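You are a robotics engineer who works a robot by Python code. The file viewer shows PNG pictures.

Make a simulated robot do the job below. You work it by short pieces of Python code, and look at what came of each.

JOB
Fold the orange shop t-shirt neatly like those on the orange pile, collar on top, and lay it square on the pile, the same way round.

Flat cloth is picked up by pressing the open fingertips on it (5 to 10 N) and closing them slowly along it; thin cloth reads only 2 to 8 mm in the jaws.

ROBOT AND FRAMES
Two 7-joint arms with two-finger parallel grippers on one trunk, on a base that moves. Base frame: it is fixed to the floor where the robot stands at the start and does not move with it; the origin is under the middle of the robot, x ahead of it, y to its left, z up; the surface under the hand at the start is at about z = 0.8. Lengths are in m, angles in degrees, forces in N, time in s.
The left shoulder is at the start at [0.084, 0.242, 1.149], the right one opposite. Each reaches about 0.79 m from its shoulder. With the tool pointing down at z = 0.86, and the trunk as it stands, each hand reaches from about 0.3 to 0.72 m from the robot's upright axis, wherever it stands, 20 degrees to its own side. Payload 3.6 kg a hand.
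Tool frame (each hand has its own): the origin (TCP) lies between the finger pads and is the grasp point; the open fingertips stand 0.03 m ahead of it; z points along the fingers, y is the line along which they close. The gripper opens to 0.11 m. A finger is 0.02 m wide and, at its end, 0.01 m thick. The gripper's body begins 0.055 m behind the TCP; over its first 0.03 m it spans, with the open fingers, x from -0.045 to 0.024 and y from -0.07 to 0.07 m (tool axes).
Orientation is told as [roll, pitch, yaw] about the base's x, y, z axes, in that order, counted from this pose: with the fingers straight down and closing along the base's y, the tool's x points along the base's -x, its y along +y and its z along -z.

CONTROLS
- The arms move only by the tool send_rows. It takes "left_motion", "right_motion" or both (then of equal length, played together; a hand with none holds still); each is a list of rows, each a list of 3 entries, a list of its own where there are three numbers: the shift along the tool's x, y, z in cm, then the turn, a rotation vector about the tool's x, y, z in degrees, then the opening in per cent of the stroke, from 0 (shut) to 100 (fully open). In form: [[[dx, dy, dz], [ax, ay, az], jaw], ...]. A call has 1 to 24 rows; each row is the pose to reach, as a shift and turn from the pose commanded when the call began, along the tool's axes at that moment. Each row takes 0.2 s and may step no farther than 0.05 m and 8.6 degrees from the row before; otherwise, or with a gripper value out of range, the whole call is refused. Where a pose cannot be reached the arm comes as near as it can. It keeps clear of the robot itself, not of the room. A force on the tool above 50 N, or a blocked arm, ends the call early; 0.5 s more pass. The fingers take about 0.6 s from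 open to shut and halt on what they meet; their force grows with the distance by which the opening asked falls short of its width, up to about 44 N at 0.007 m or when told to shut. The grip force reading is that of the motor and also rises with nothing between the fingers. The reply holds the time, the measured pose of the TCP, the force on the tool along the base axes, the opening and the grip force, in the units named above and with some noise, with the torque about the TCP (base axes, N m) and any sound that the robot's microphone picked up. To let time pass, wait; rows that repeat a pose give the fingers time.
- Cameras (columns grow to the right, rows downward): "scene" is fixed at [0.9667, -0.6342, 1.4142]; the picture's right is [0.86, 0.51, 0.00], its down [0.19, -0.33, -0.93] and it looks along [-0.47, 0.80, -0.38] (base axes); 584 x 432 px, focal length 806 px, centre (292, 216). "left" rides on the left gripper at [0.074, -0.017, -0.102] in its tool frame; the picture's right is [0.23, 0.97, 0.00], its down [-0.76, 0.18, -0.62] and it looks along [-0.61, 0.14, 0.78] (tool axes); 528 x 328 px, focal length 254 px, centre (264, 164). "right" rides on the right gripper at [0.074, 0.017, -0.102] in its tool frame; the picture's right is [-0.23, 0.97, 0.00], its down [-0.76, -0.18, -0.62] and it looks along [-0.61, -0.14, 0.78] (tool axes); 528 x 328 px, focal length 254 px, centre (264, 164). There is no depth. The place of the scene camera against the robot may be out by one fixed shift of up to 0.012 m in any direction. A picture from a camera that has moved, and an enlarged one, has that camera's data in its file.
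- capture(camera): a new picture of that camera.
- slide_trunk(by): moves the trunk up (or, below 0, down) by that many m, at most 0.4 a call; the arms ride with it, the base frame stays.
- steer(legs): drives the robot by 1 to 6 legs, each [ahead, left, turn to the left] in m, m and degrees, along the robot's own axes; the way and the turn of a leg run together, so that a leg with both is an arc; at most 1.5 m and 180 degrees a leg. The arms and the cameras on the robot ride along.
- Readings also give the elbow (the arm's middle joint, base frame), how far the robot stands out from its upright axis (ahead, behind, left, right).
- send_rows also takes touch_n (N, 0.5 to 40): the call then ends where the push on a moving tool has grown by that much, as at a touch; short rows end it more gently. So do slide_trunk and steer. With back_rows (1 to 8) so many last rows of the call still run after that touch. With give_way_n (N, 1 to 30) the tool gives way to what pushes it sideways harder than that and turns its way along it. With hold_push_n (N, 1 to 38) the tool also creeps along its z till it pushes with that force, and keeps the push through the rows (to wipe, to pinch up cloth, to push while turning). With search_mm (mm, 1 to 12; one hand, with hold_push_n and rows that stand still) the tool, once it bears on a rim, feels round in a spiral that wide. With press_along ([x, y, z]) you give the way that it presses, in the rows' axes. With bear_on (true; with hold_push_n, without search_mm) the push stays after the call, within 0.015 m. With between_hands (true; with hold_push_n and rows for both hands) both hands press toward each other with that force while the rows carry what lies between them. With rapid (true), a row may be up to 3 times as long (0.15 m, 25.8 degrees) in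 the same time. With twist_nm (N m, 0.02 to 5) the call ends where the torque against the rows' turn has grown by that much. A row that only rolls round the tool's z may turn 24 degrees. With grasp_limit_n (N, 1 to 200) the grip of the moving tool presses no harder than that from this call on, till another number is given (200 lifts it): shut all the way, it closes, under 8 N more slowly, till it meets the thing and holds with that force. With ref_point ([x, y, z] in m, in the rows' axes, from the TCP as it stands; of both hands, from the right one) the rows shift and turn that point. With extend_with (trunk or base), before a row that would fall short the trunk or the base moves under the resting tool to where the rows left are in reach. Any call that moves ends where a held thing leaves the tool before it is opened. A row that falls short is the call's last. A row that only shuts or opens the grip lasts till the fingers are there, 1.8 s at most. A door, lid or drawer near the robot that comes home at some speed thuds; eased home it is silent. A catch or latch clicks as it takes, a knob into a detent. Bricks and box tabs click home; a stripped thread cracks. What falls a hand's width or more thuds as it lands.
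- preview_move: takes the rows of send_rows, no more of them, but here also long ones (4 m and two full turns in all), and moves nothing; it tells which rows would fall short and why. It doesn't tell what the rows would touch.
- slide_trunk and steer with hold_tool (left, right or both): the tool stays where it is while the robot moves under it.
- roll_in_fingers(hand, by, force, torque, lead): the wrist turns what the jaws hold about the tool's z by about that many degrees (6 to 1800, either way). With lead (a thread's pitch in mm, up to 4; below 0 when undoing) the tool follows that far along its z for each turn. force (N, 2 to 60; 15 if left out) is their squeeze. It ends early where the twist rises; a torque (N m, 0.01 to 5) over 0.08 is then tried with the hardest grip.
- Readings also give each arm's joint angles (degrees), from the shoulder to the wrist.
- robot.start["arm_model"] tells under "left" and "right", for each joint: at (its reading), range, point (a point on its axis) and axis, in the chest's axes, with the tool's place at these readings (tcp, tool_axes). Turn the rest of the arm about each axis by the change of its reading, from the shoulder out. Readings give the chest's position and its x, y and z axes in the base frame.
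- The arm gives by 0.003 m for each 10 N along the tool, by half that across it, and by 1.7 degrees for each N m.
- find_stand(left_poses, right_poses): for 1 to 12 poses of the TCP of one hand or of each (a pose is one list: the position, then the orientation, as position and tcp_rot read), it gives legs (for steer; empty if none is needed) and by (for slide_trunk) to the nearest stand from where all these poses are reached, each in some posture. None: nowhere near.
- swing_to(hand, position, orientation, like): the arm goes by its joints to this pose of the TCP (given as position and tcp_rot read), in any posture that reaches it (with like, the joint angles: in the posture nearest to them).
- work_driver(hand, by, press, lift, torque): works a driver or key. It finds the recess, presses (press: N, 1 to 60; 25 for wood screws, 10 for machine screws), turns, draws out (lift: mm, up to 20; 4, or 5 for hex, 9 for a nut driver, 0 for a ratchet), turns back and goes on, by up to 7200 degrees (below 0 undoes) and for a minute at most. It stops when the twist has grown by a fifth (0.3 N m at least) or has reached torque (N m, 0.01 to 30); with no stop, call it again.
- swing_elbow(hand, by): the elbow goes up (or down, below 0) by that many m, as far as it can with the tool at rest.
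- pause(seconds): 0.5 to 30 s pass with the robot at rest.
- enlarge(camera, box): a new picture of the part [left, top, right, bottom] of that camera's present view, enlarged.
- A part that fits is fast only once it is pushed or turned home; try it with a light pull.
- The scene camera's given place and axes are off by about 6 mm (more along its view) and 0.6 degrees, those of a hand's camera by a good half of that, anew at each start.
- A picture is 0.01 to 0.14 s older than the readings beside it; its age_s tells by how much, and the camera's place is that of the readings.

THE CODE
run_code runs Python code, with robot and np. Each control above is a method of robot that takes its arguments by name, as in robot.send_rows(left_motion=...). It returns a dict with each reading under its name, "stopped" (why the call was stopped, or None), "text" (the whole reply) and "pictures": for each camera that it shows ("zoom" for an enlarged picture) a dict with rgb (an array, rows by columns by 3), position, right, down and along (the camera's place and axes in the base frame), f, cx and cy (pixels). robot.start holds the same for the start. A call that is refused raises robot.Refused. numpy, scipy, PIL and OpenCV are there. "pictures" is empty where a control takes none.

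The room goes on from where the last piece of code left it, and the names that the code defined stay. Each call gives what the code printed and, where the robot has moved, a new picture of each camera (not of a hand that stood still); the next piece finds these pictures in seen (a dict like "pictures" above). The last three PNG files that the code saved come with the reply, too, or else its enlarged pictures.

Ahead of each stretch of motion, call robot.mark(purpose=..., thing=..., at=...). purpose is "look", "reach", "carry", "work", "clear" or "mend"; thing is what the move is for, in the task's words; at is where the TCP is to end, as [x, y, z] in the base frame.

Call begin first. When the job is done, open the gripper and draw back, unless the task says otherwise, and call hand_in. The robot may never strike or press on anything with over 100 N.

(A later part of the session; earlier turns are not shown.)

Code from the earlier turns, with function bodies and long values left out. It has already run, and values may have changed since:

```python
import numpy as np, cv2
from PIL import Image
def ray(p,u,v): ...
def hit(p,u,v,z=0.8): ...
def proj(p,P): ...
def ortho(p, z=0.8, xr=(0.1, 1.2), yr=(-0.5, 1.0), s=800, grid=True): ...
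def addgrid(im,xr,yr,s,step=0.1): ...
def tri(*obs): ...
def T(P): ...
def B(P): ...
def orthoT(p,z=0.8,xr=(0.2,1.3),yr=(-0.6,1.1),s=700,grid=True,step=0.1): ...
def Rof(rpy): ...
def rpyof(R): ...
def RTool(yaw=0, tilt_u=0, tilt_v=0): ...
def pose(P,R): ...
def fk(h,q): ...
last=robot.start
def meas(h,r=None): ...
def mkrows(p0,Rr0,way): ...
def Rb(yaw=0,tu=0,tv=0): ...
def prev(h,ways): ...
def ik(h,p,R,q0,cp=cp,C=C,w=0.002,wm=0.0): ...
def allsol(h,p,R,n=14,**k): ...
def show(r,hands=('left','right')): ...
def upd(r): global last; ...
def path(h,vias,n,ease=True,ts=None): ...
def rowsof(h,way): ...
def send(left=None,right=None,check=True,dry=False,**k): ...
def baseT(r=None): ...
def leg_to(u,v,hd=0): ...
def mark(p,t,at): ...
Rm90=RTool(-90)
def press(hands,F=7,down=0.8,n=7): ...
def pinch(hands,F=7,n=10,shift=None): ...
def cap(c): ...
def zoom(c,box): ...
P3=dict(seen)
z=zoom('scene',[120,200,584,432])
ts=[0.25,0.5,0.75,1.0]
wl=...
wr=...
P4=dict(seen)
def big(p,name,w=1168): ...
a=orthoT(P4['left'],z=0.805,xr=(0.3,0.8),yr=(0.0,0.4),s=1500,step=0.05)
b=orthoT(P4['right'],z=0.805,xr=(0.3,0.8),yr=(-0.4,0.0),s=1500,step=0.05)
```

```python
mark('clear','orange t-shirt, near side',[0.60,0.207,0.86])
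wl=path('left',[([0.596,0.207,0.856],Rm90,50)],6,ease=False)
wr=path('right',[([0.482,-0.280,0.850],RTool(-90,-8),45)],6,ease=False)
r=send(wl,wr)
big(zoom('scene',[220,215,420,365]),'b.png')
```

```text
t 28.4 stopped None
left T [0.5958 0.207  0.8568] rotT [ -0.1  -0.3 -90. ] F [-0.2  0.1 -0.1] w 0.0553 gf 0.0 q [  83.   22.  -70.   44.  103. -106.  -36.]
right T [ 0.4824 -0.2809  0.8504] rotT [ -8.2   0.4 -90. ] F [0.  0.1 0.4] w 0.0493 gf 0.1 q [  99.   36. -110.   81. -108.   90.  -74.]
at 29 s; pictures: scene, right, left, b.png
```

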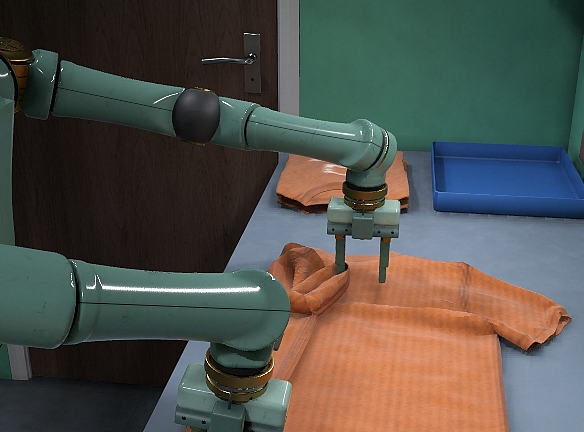

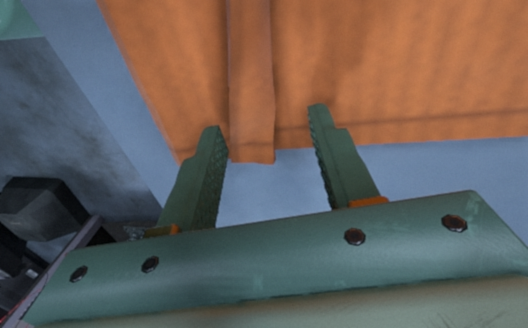

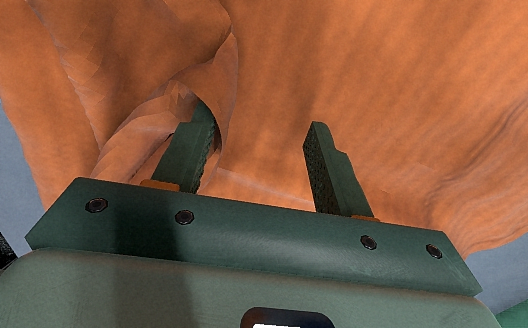

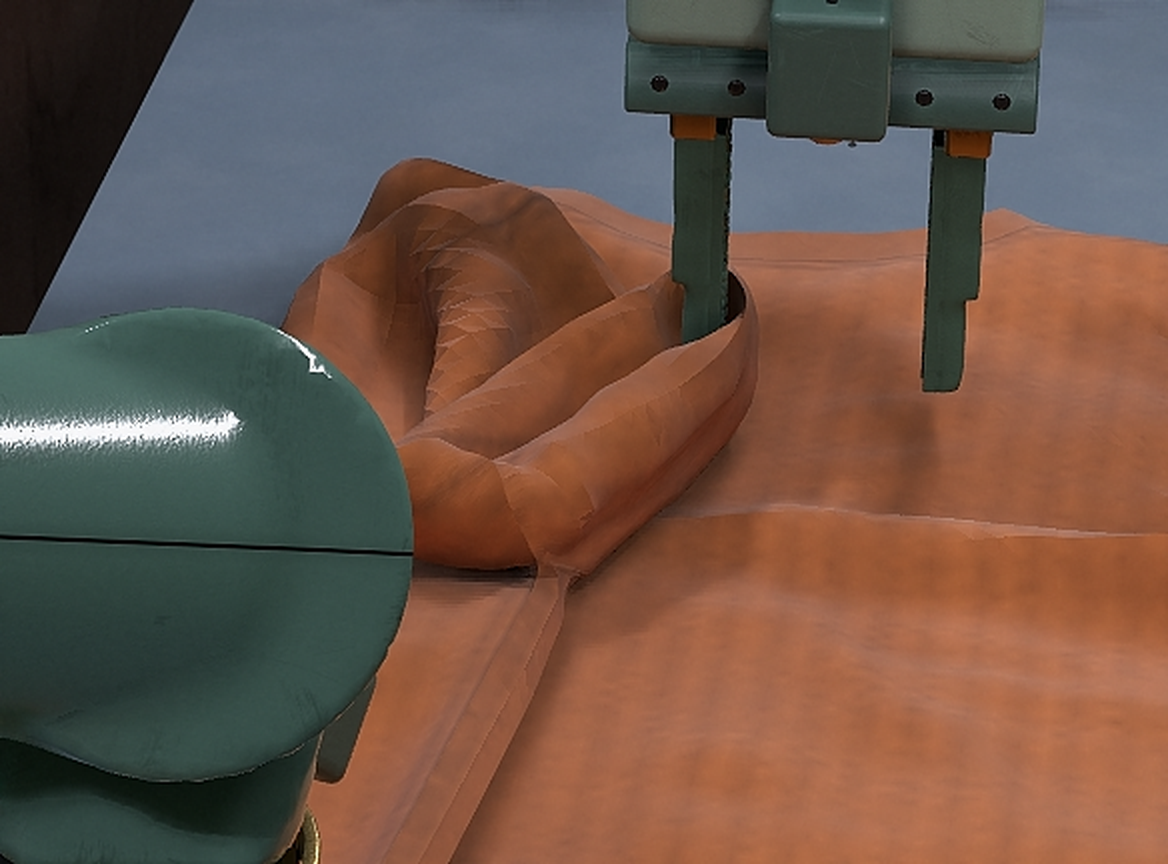

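```python
mark('reach','orange t-shirt, near sleeve and far side',[0.596,0.207,0.856])
r=upd(robot.steer(legs=[leg_to(0.13,-0.05)],hold_tool='both')); show(r); print(baseT(), r['stands out'], T(r['chest position']))
```

```text
t 33.1 stopped None
left T [0.593  0.2068 0.8568] rotT [ -0.   -0.2 -89.9] F [-0.2 -0.   0. ] w 0.0553 gf 0.0 q [  74.   53.  -75.  110.  108. -108.   -1.]
right T [ 0.4797 -0.2808  0.8503] rotT [ -8.2   0.2 -89.9] F [ 0.2 -0.4 -0.2] w 0.0493 gf 0.2 q [ 101.   56. -114.  129. -122.   87.  -43.]
[ 0.1315 -0.0467 -0.1   ] [0.52, 0.32, 0.55, 0.56] [ 0.1939 -0.0482  1.1522]
at 33 s; pictures: scene
```

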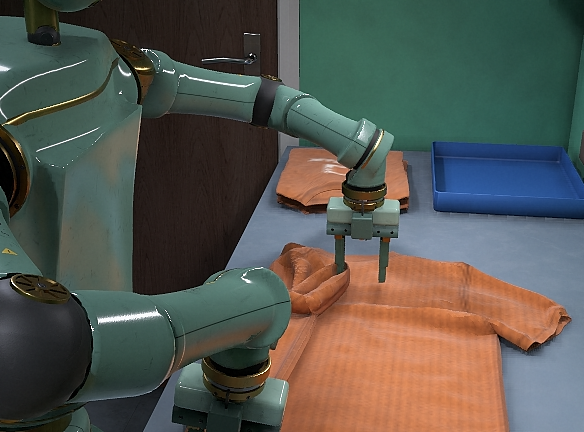

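```python
mark('work','orange t-shirt: smooth the folded side',[0.65,0.2,0.846])
wl=path('left',[([0.605,0.205,0.847],Rm90,50),([0.648,0.198,0.846],Rm90,50)],8)
wr=path('right',[([0.474,-0.280,0.841],Rm90,45),([0.535,-0.280,0.840],Rm90,45)],8)
r=send(wl,wr)
big(zoom('scene',[220,215,420,365]),'b.png')
```

```text
t 35.8 stopped None
left T [0.6486 0.1983 0.8452] rotT [  0.   -0.1 -89.9] F [-0.5 -0.1 -0.1] w 0.0553 gf 0.3 q [  75.   45.  -74.   95.  106. -108.   -8.]
right T [ 0.535  -0.2798  0.8396] rotT [ -0.2   0.1 -89.9] F [ 0.2 -0.4  0.6] w 0.0493 gf 0.4 q [  99.   54. -113.  122. -127.   83.  -43.]
at 36 s; pictures: scene, right, left, b.png
```

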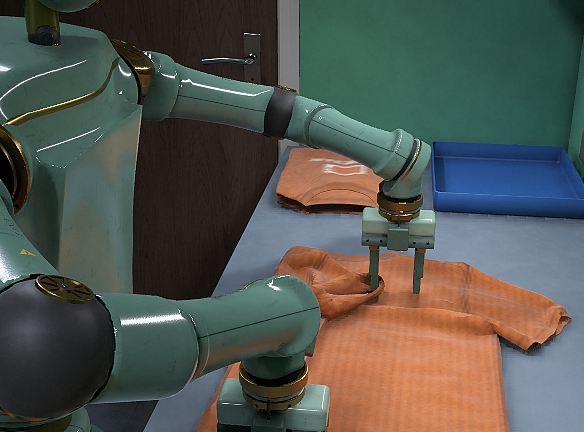

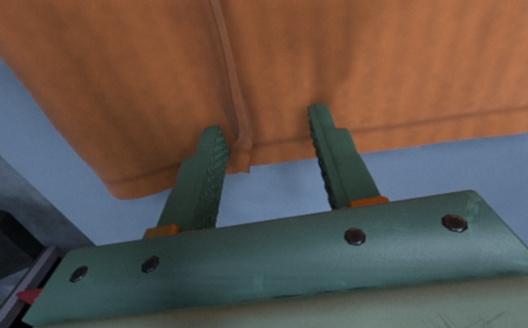

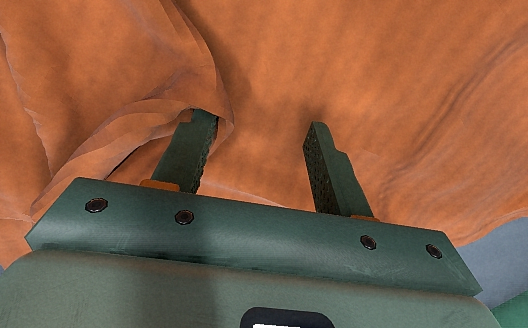

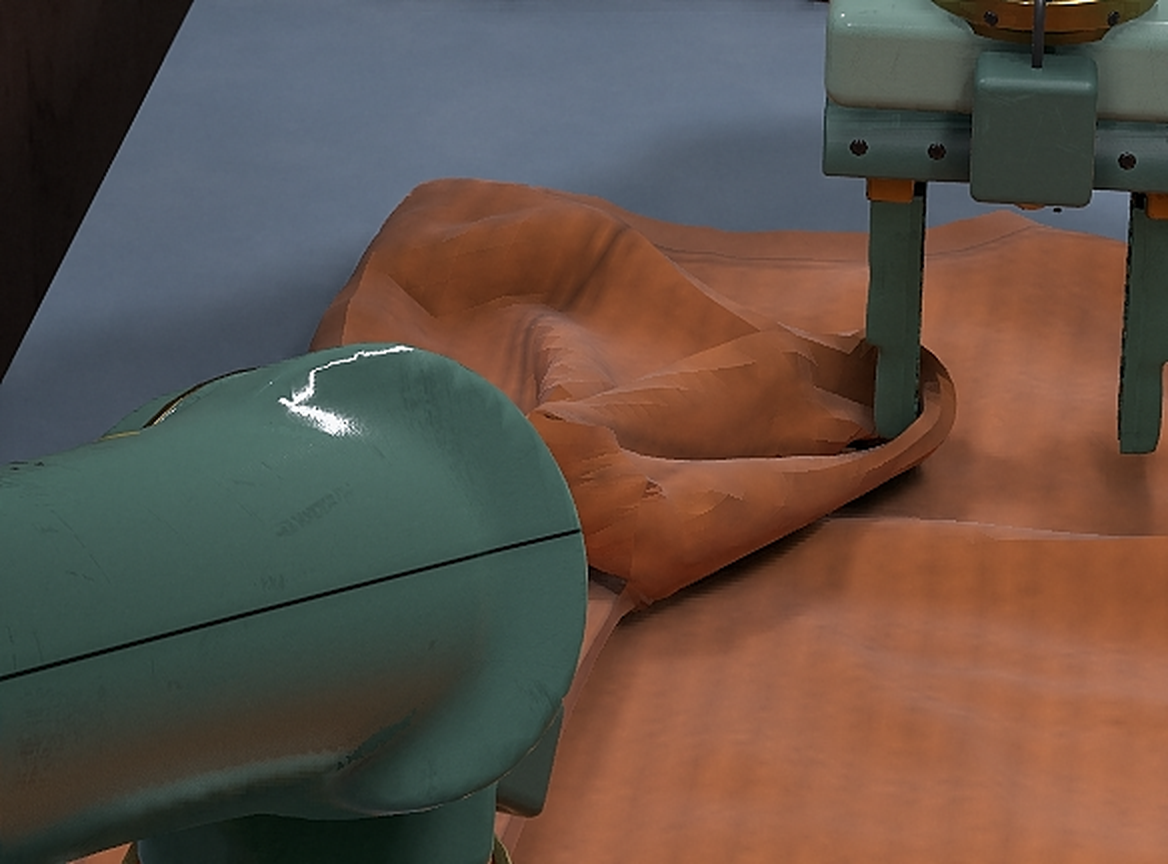

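```python
P5=dict(seen)
a=orthoT(P5['left'],z=0.805,xr=(0.3,0.85),yr=(0.0,0.4),s=1500,step=0.05);b=orthoT(P5['right'],z=0.805,xr=(0.3,0.85),yr=(-0.4,0.0),s=1500,step=0.05)
Image.fromarray(np.hstack([a,b])).save('a.png')
Image.fromarray(orthoT(P5['scene'],z=0.805,xr=(0.3,1.0),yr=(-0.3,0.6),s=1100,step=0.05)).save('b.png')
big(zoom('left',[0,0,330,205]),'c.png')
```

```text
at 36 s; pictures: a.png, b.png, c.png
```

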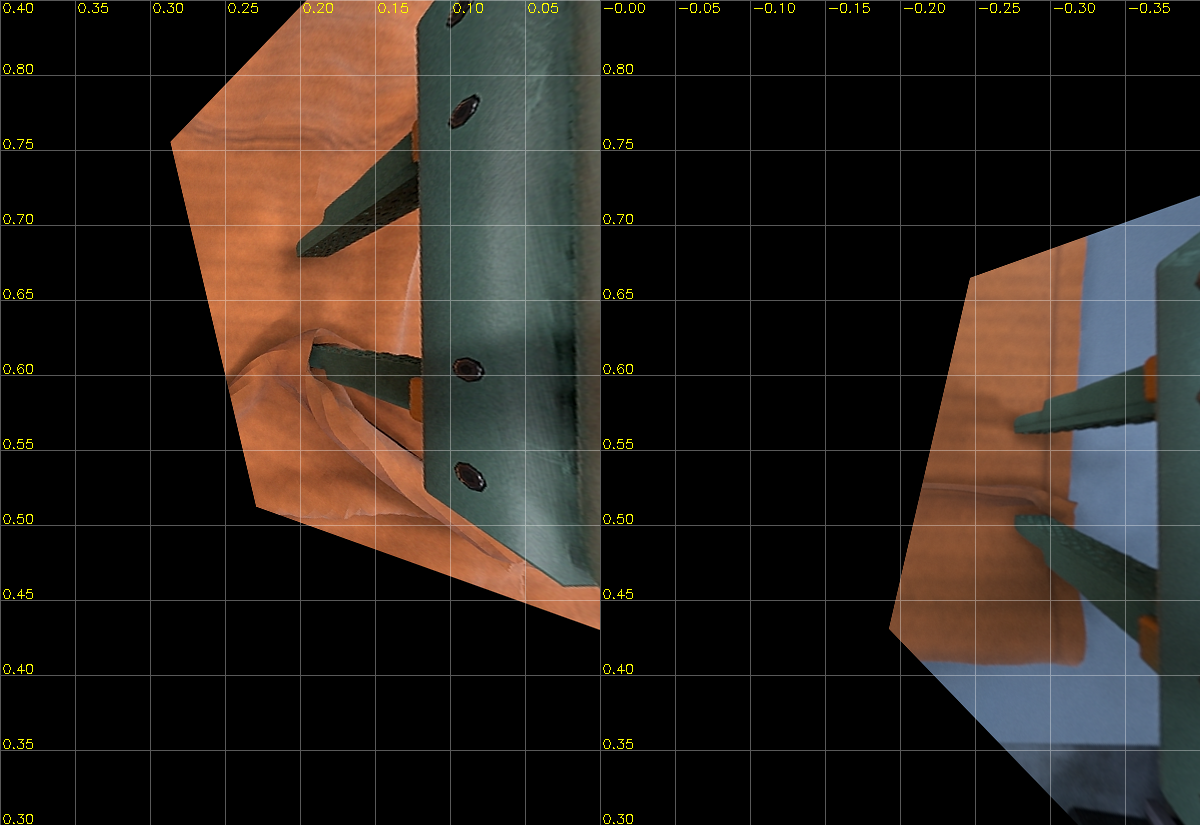

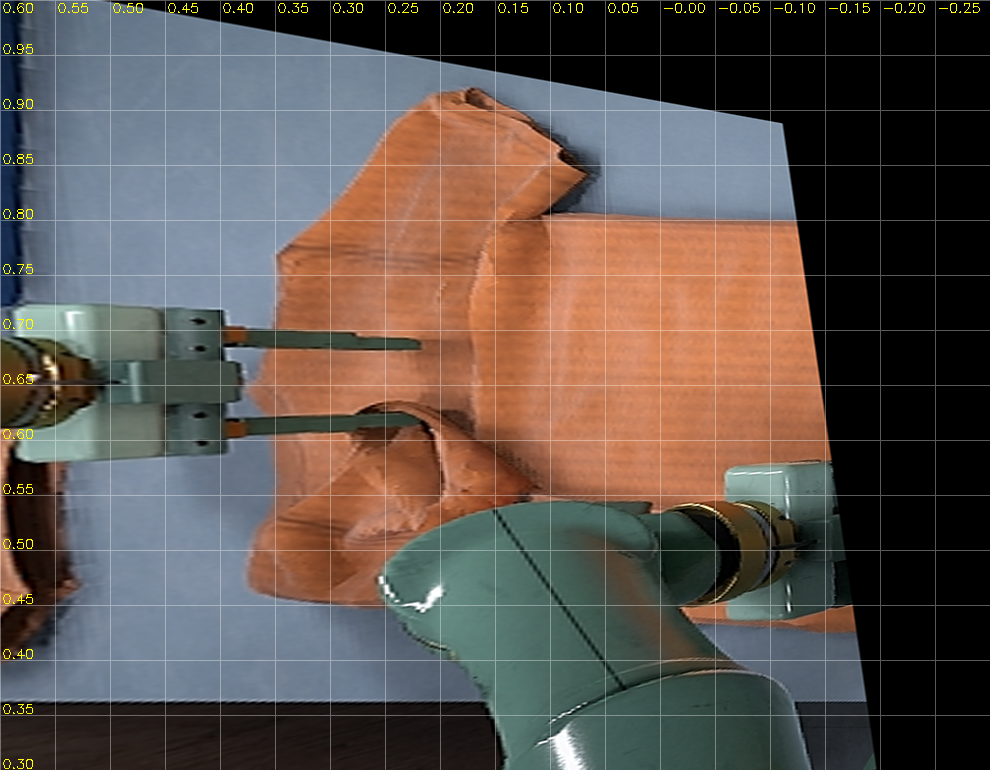

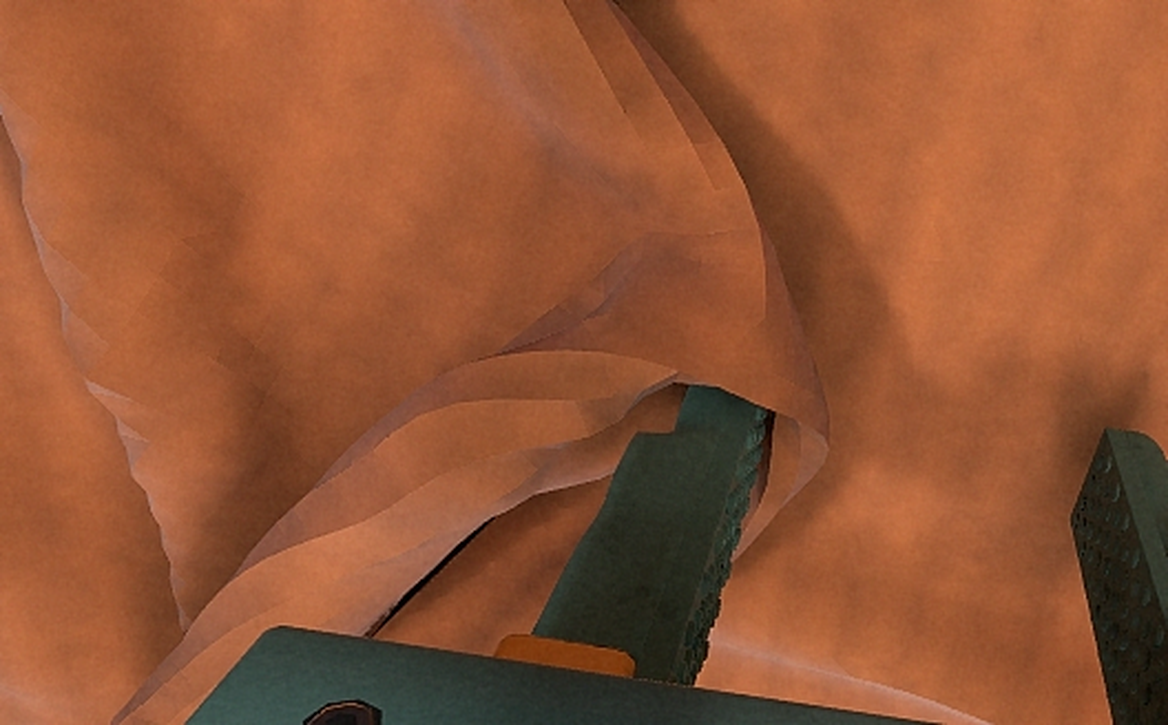

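```python
mark('clear','orange t-shirt, near sleeve',[0.64,0.32,1.02])
wl=path('left',[([0.652,0.198,0.90],Rm90,50),([0.64,0.32,1.02],Rm90,100)],10)
r=send(wl)
P6={'left':cap('left'),'scene':cap('scene')}
big(zoom('scene',[220,215,420,365]),'b.png')
big(zoom('left',[60,0,380,200]),'c.png')
Image.fromarray(orthoT(P6['left'],z=0.81,xr=(0.3,1.0),yr=(-0.1,0.5),s=1300,step=0.05)).save('a.png')
```

```text
t 38.3 stopped None
left T [0.641  0.3195 1.0205] rotT [ -0.    0.1 -89.9] F [-0.3 -0.3 -0.3] w 0.1099 gf 0.1 q [  96.   61.  -74.   95.  136. -130.   -9.]
at 39 s; pictures: scene, left, b.png, c.png, a.png
```

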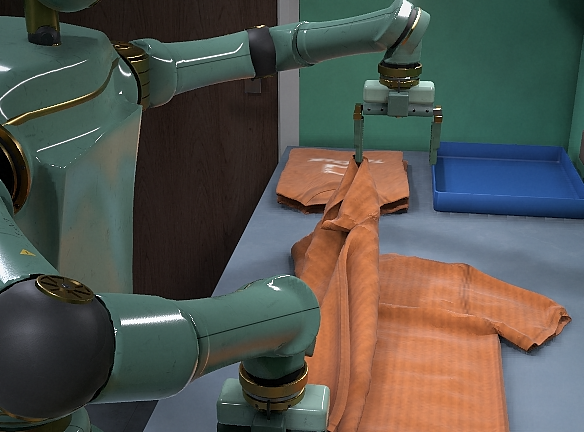

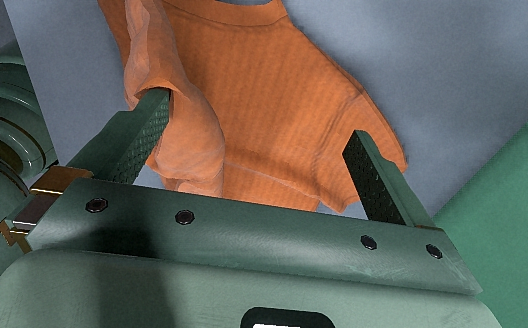

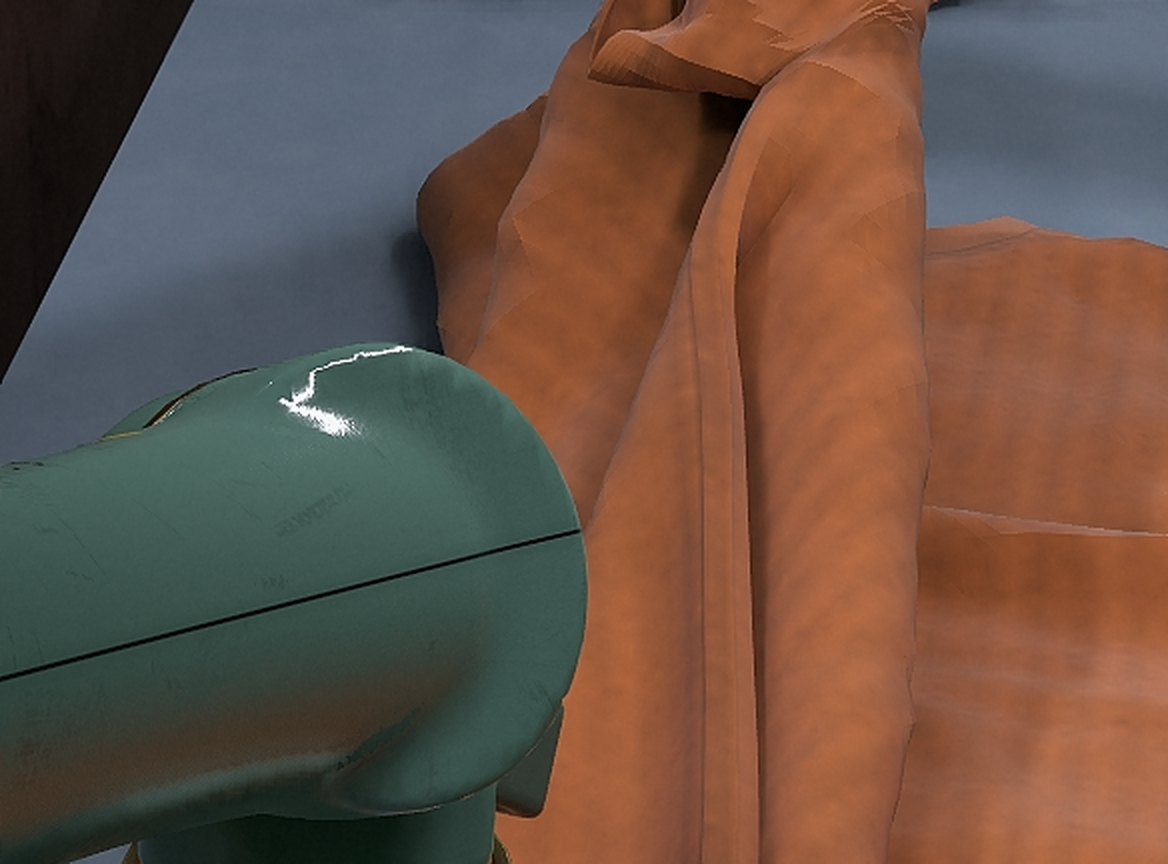

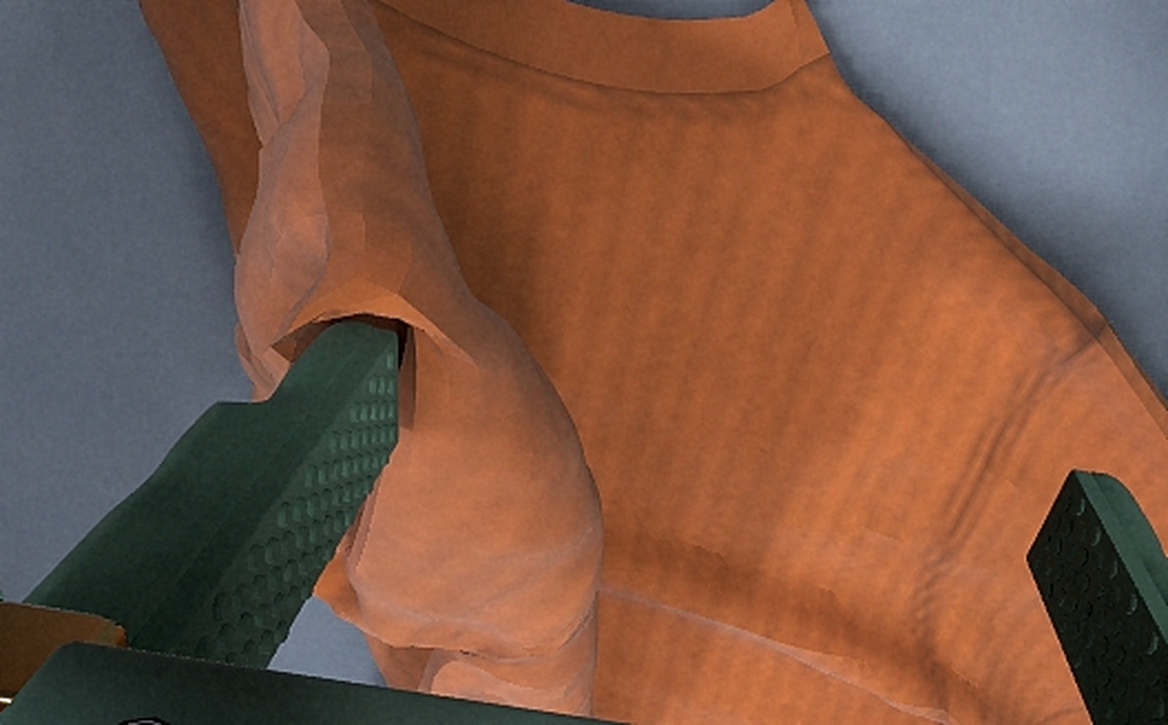

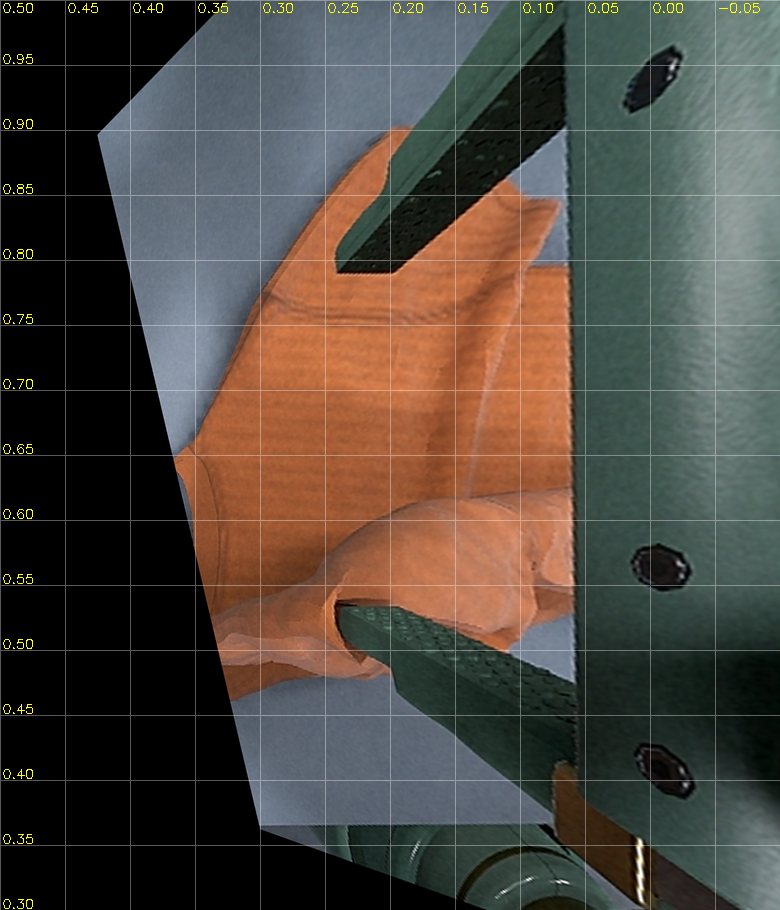

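```python
big(zoom('scene',[310,135,410,235]),'a.png',900)
big(zoom('left',[110,60,220,150]),'b.png',1000)
P6['right']=cap('right');big(P6['right'],'c.png',1056)
print(last['left_force'],last['left_torque'])
```

```text
[-0.2, -0.4, -0.3] [-0.01, -0.07, 0.02]
at 39 s; pictures: a.png, b.png, c.png
```

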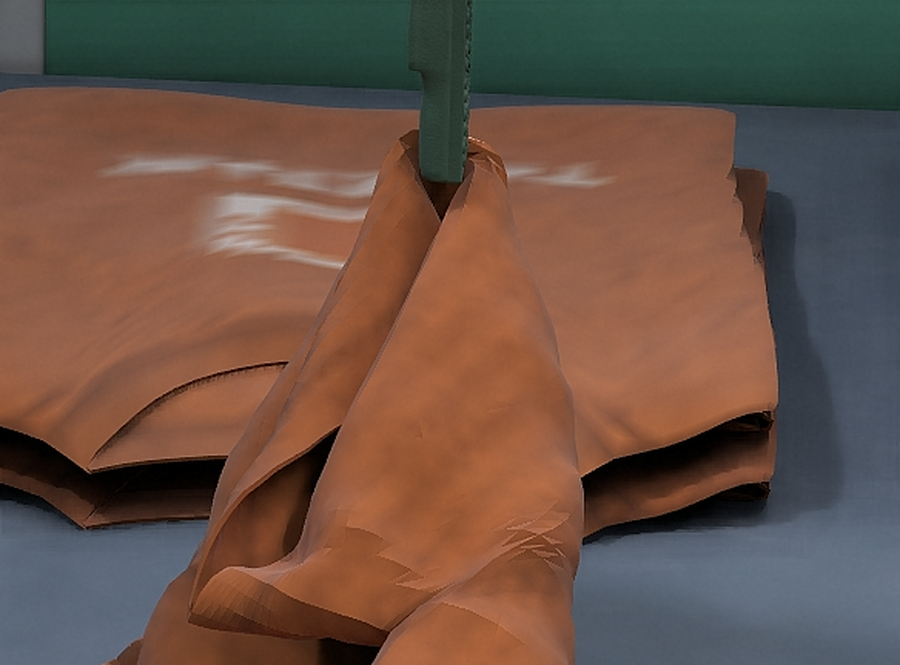

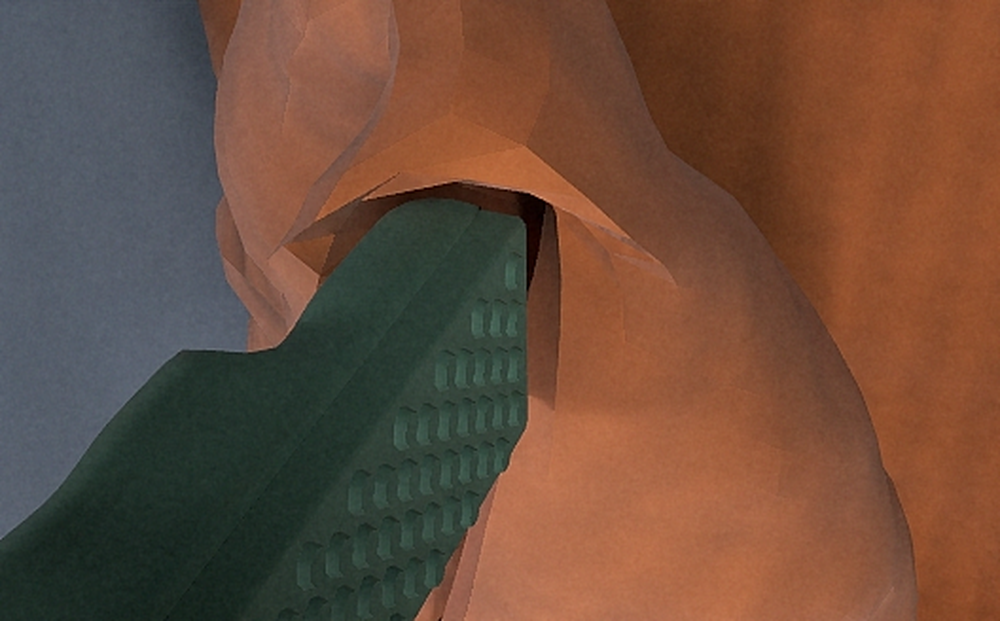

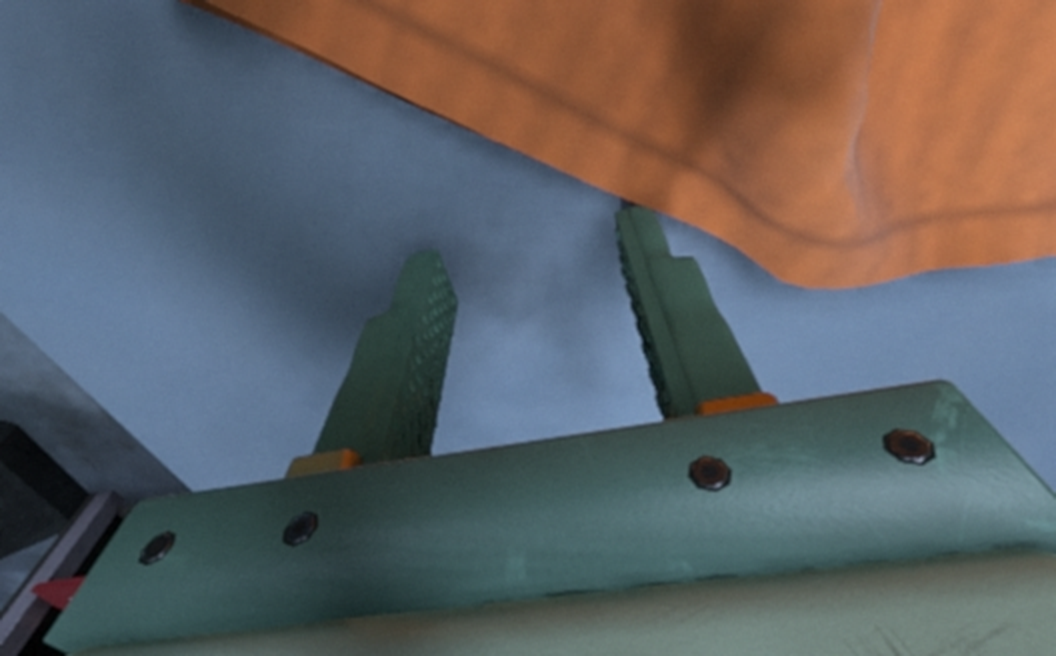

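```python
mark('mend','orange t-shirt, near hem corner',[0.52,-0.13,1.0])
wr=path('right',[([0.53,-0.275,0.89],Rm90,45),([0.52,-0.13,1.01],Rm90,60)],9)
r=send(right=wr)
P7={'right':cap('right'),'scene':cap('scene')}
Image.fromarray(orthoT(P7['right'],z=0.805,xr=(0.3,0.9),yr=(-0.45,0.05),s=1500,step=0.05)).save('a.png')
big(P7['right'],'b.png',1056)
big(P7['scene'],'c.png')
```

```text
t 41.6 stopped None
right T [ 0.5194 -0.1294  1.01  ] rotT [ -0.1  -0.1 -89.9] F [ 0.3 -0.1 -0.1] w 0.0661 gf 0.0 q [ 116.   29.  -96.  120. -109.  102.  -32.]
at 42 s; pictures: scene, right, a.png, b.png, c.png
```

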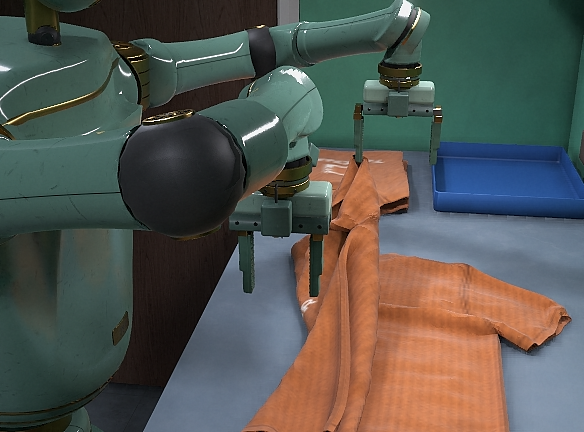

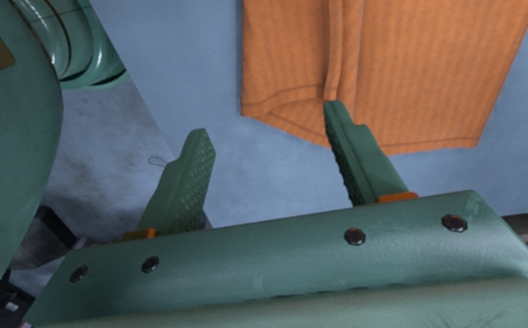

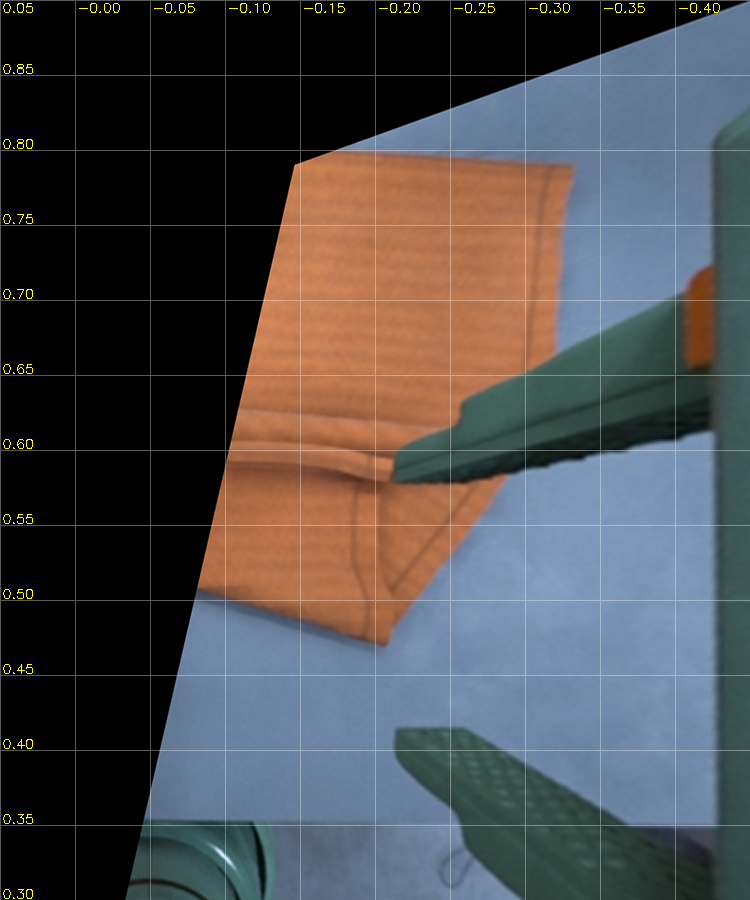

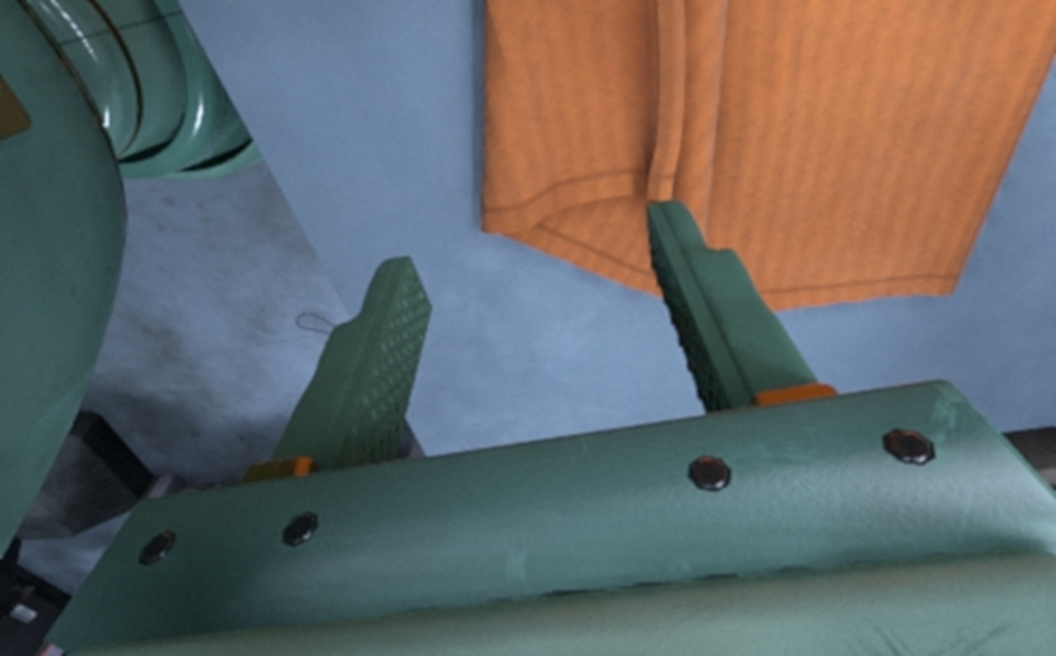

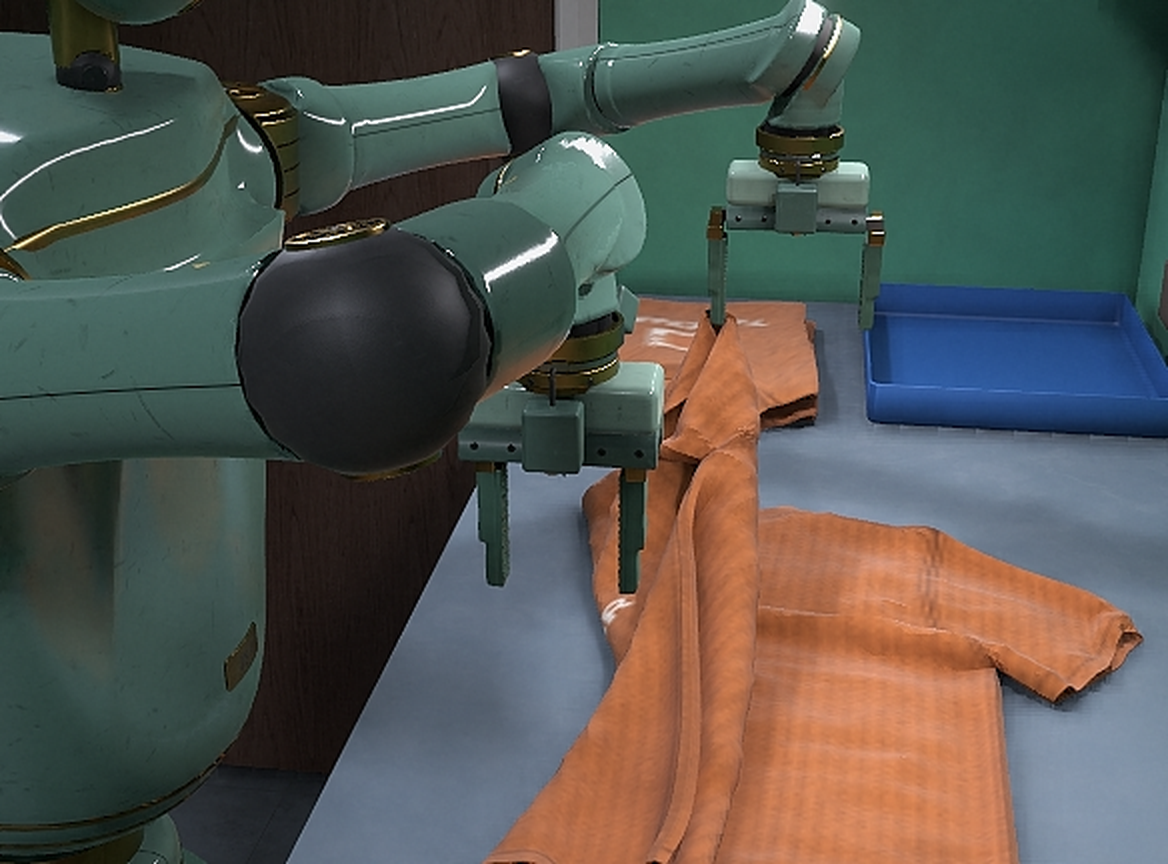

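```python
mark('mend','orange t-shirt, near sleeve caught on the fingertip',[0.385,0.22,0.90])
r=upd(robot.steer(legs=[leg_to(-0.03,-0.05)])); show(r); print(baseT())
wl=path('left',[([0.385,0.235,0.97],Rm90,45),([0.345,0.215,0.90],Rm90,30)],10)
r=send(wl)
big(zoom('scene',[150,170,400,360]),'a.png')
big(cap('left'),'b.png',1056)
```

```text
t 43.8 stopped None
left T [0.4772 0.3164 1.0216] rotT [  0.    0.2 -89.9] F [-0.4  0.1 -0.1] w 0.1099 gf 0.0 q [  97.   61.  -74.   95.  136. -130.   -9.]
right T [ 0.3566 -0.1329  1.0104] rotT [  0.    0.1 -89.8] F [-0.1 -0.4  0.4] w 0.0661 gf 0.0 q [ 116.   29.  -96.  120. -109.  102.  -32.]
[-0.033  -0.0495  0.1   ]
t 46.8 stopped None
left T [0.3454 0.2147 0.8997] rotT [ -0.    0.1 -89.9] F [-0.3  0.   0.1] w 0.0329 gf 0.0 q [  80.   66.  -79.  132.  113. -109.   10.]
at 47 s; pictures: scene, right, left, a.png, b.png
```

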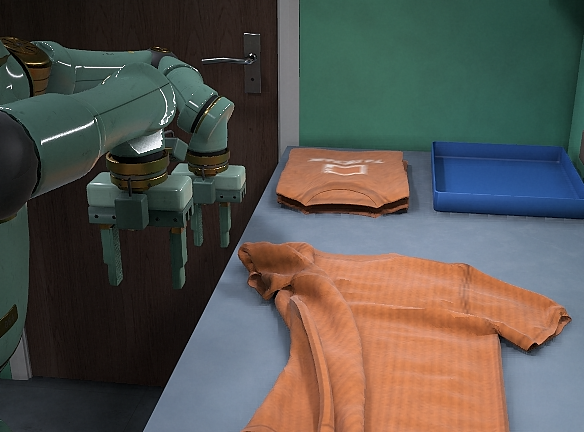

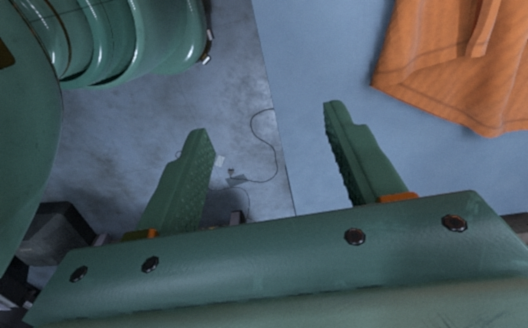

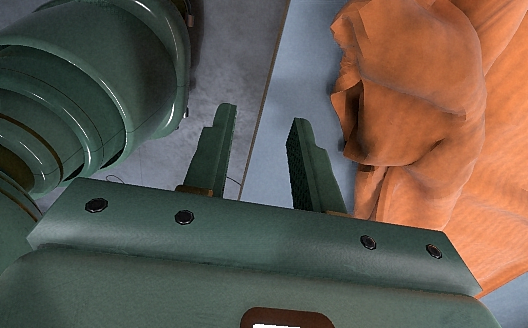

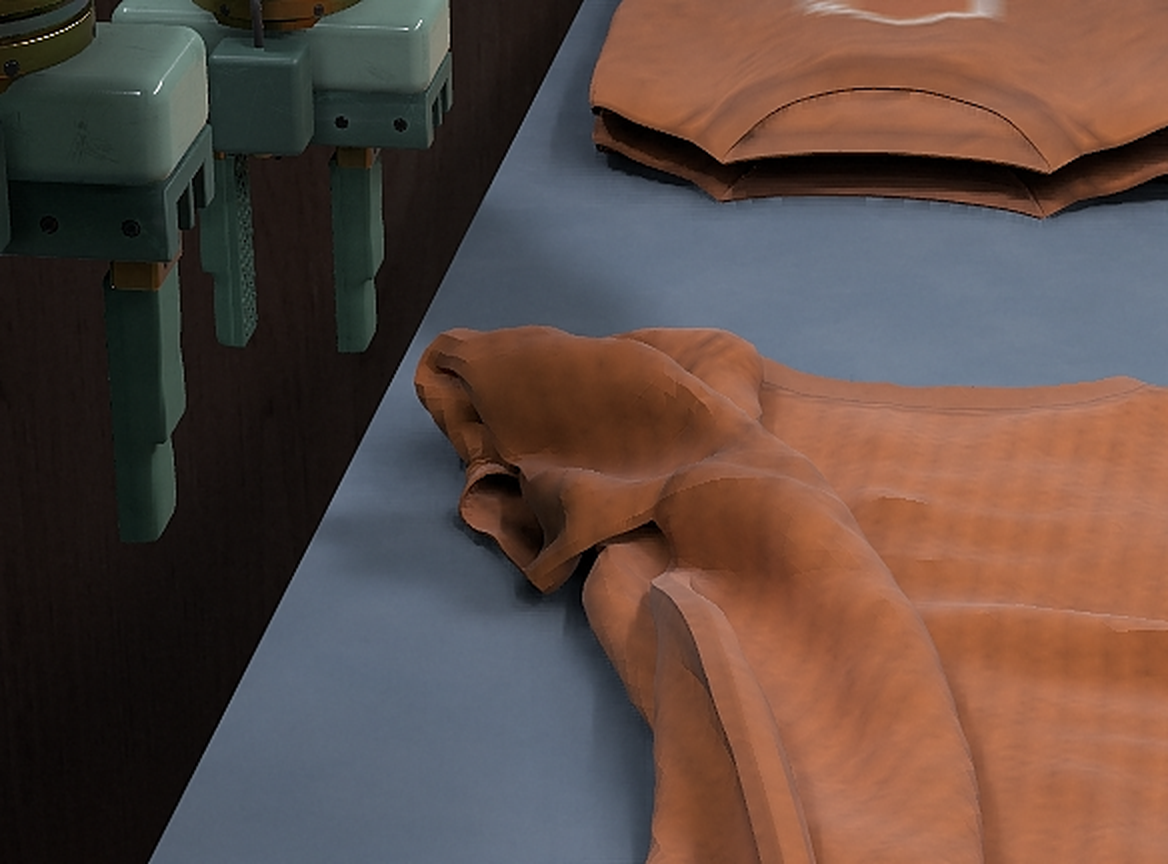

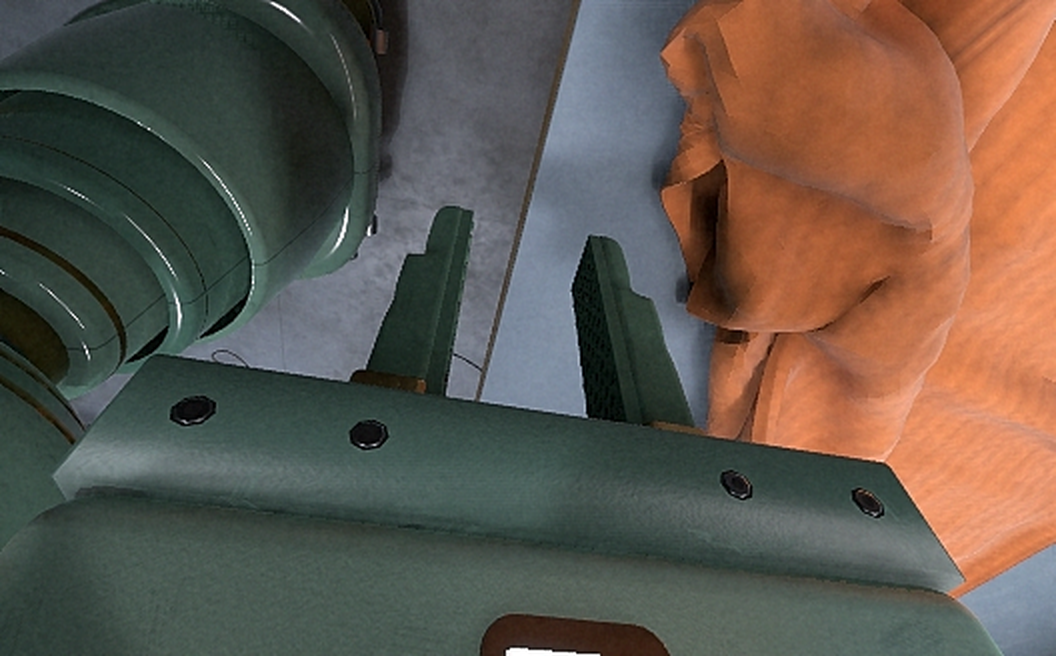

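```python
P8=dict(seen)
zs=zoom('scene',[230,230,330,310]);big(zs,'a.png',1080)
zl=zoom('left',[300,0,500,200]);big(zl,'b.png',900)
print(zs['rgb'].shape,zl['rgb'].shape)
a=orthoT(P8['left'],z=0.815,xr=(0.3,0.8),yr=(0.0,0.45),s=1300,step=0.05);b=orthoT(P8['scene'],z=0.815,xr=(0.3,0.8),yr=(0.0,0.45),s=1300,step=0.05)
Image.fromarray(np.hstack([a,b])).save('c.png')
```

```text
(432, 584, 3) (328, 528, 3)
at 47 s; pictures: a.png, b.png, c.png
```

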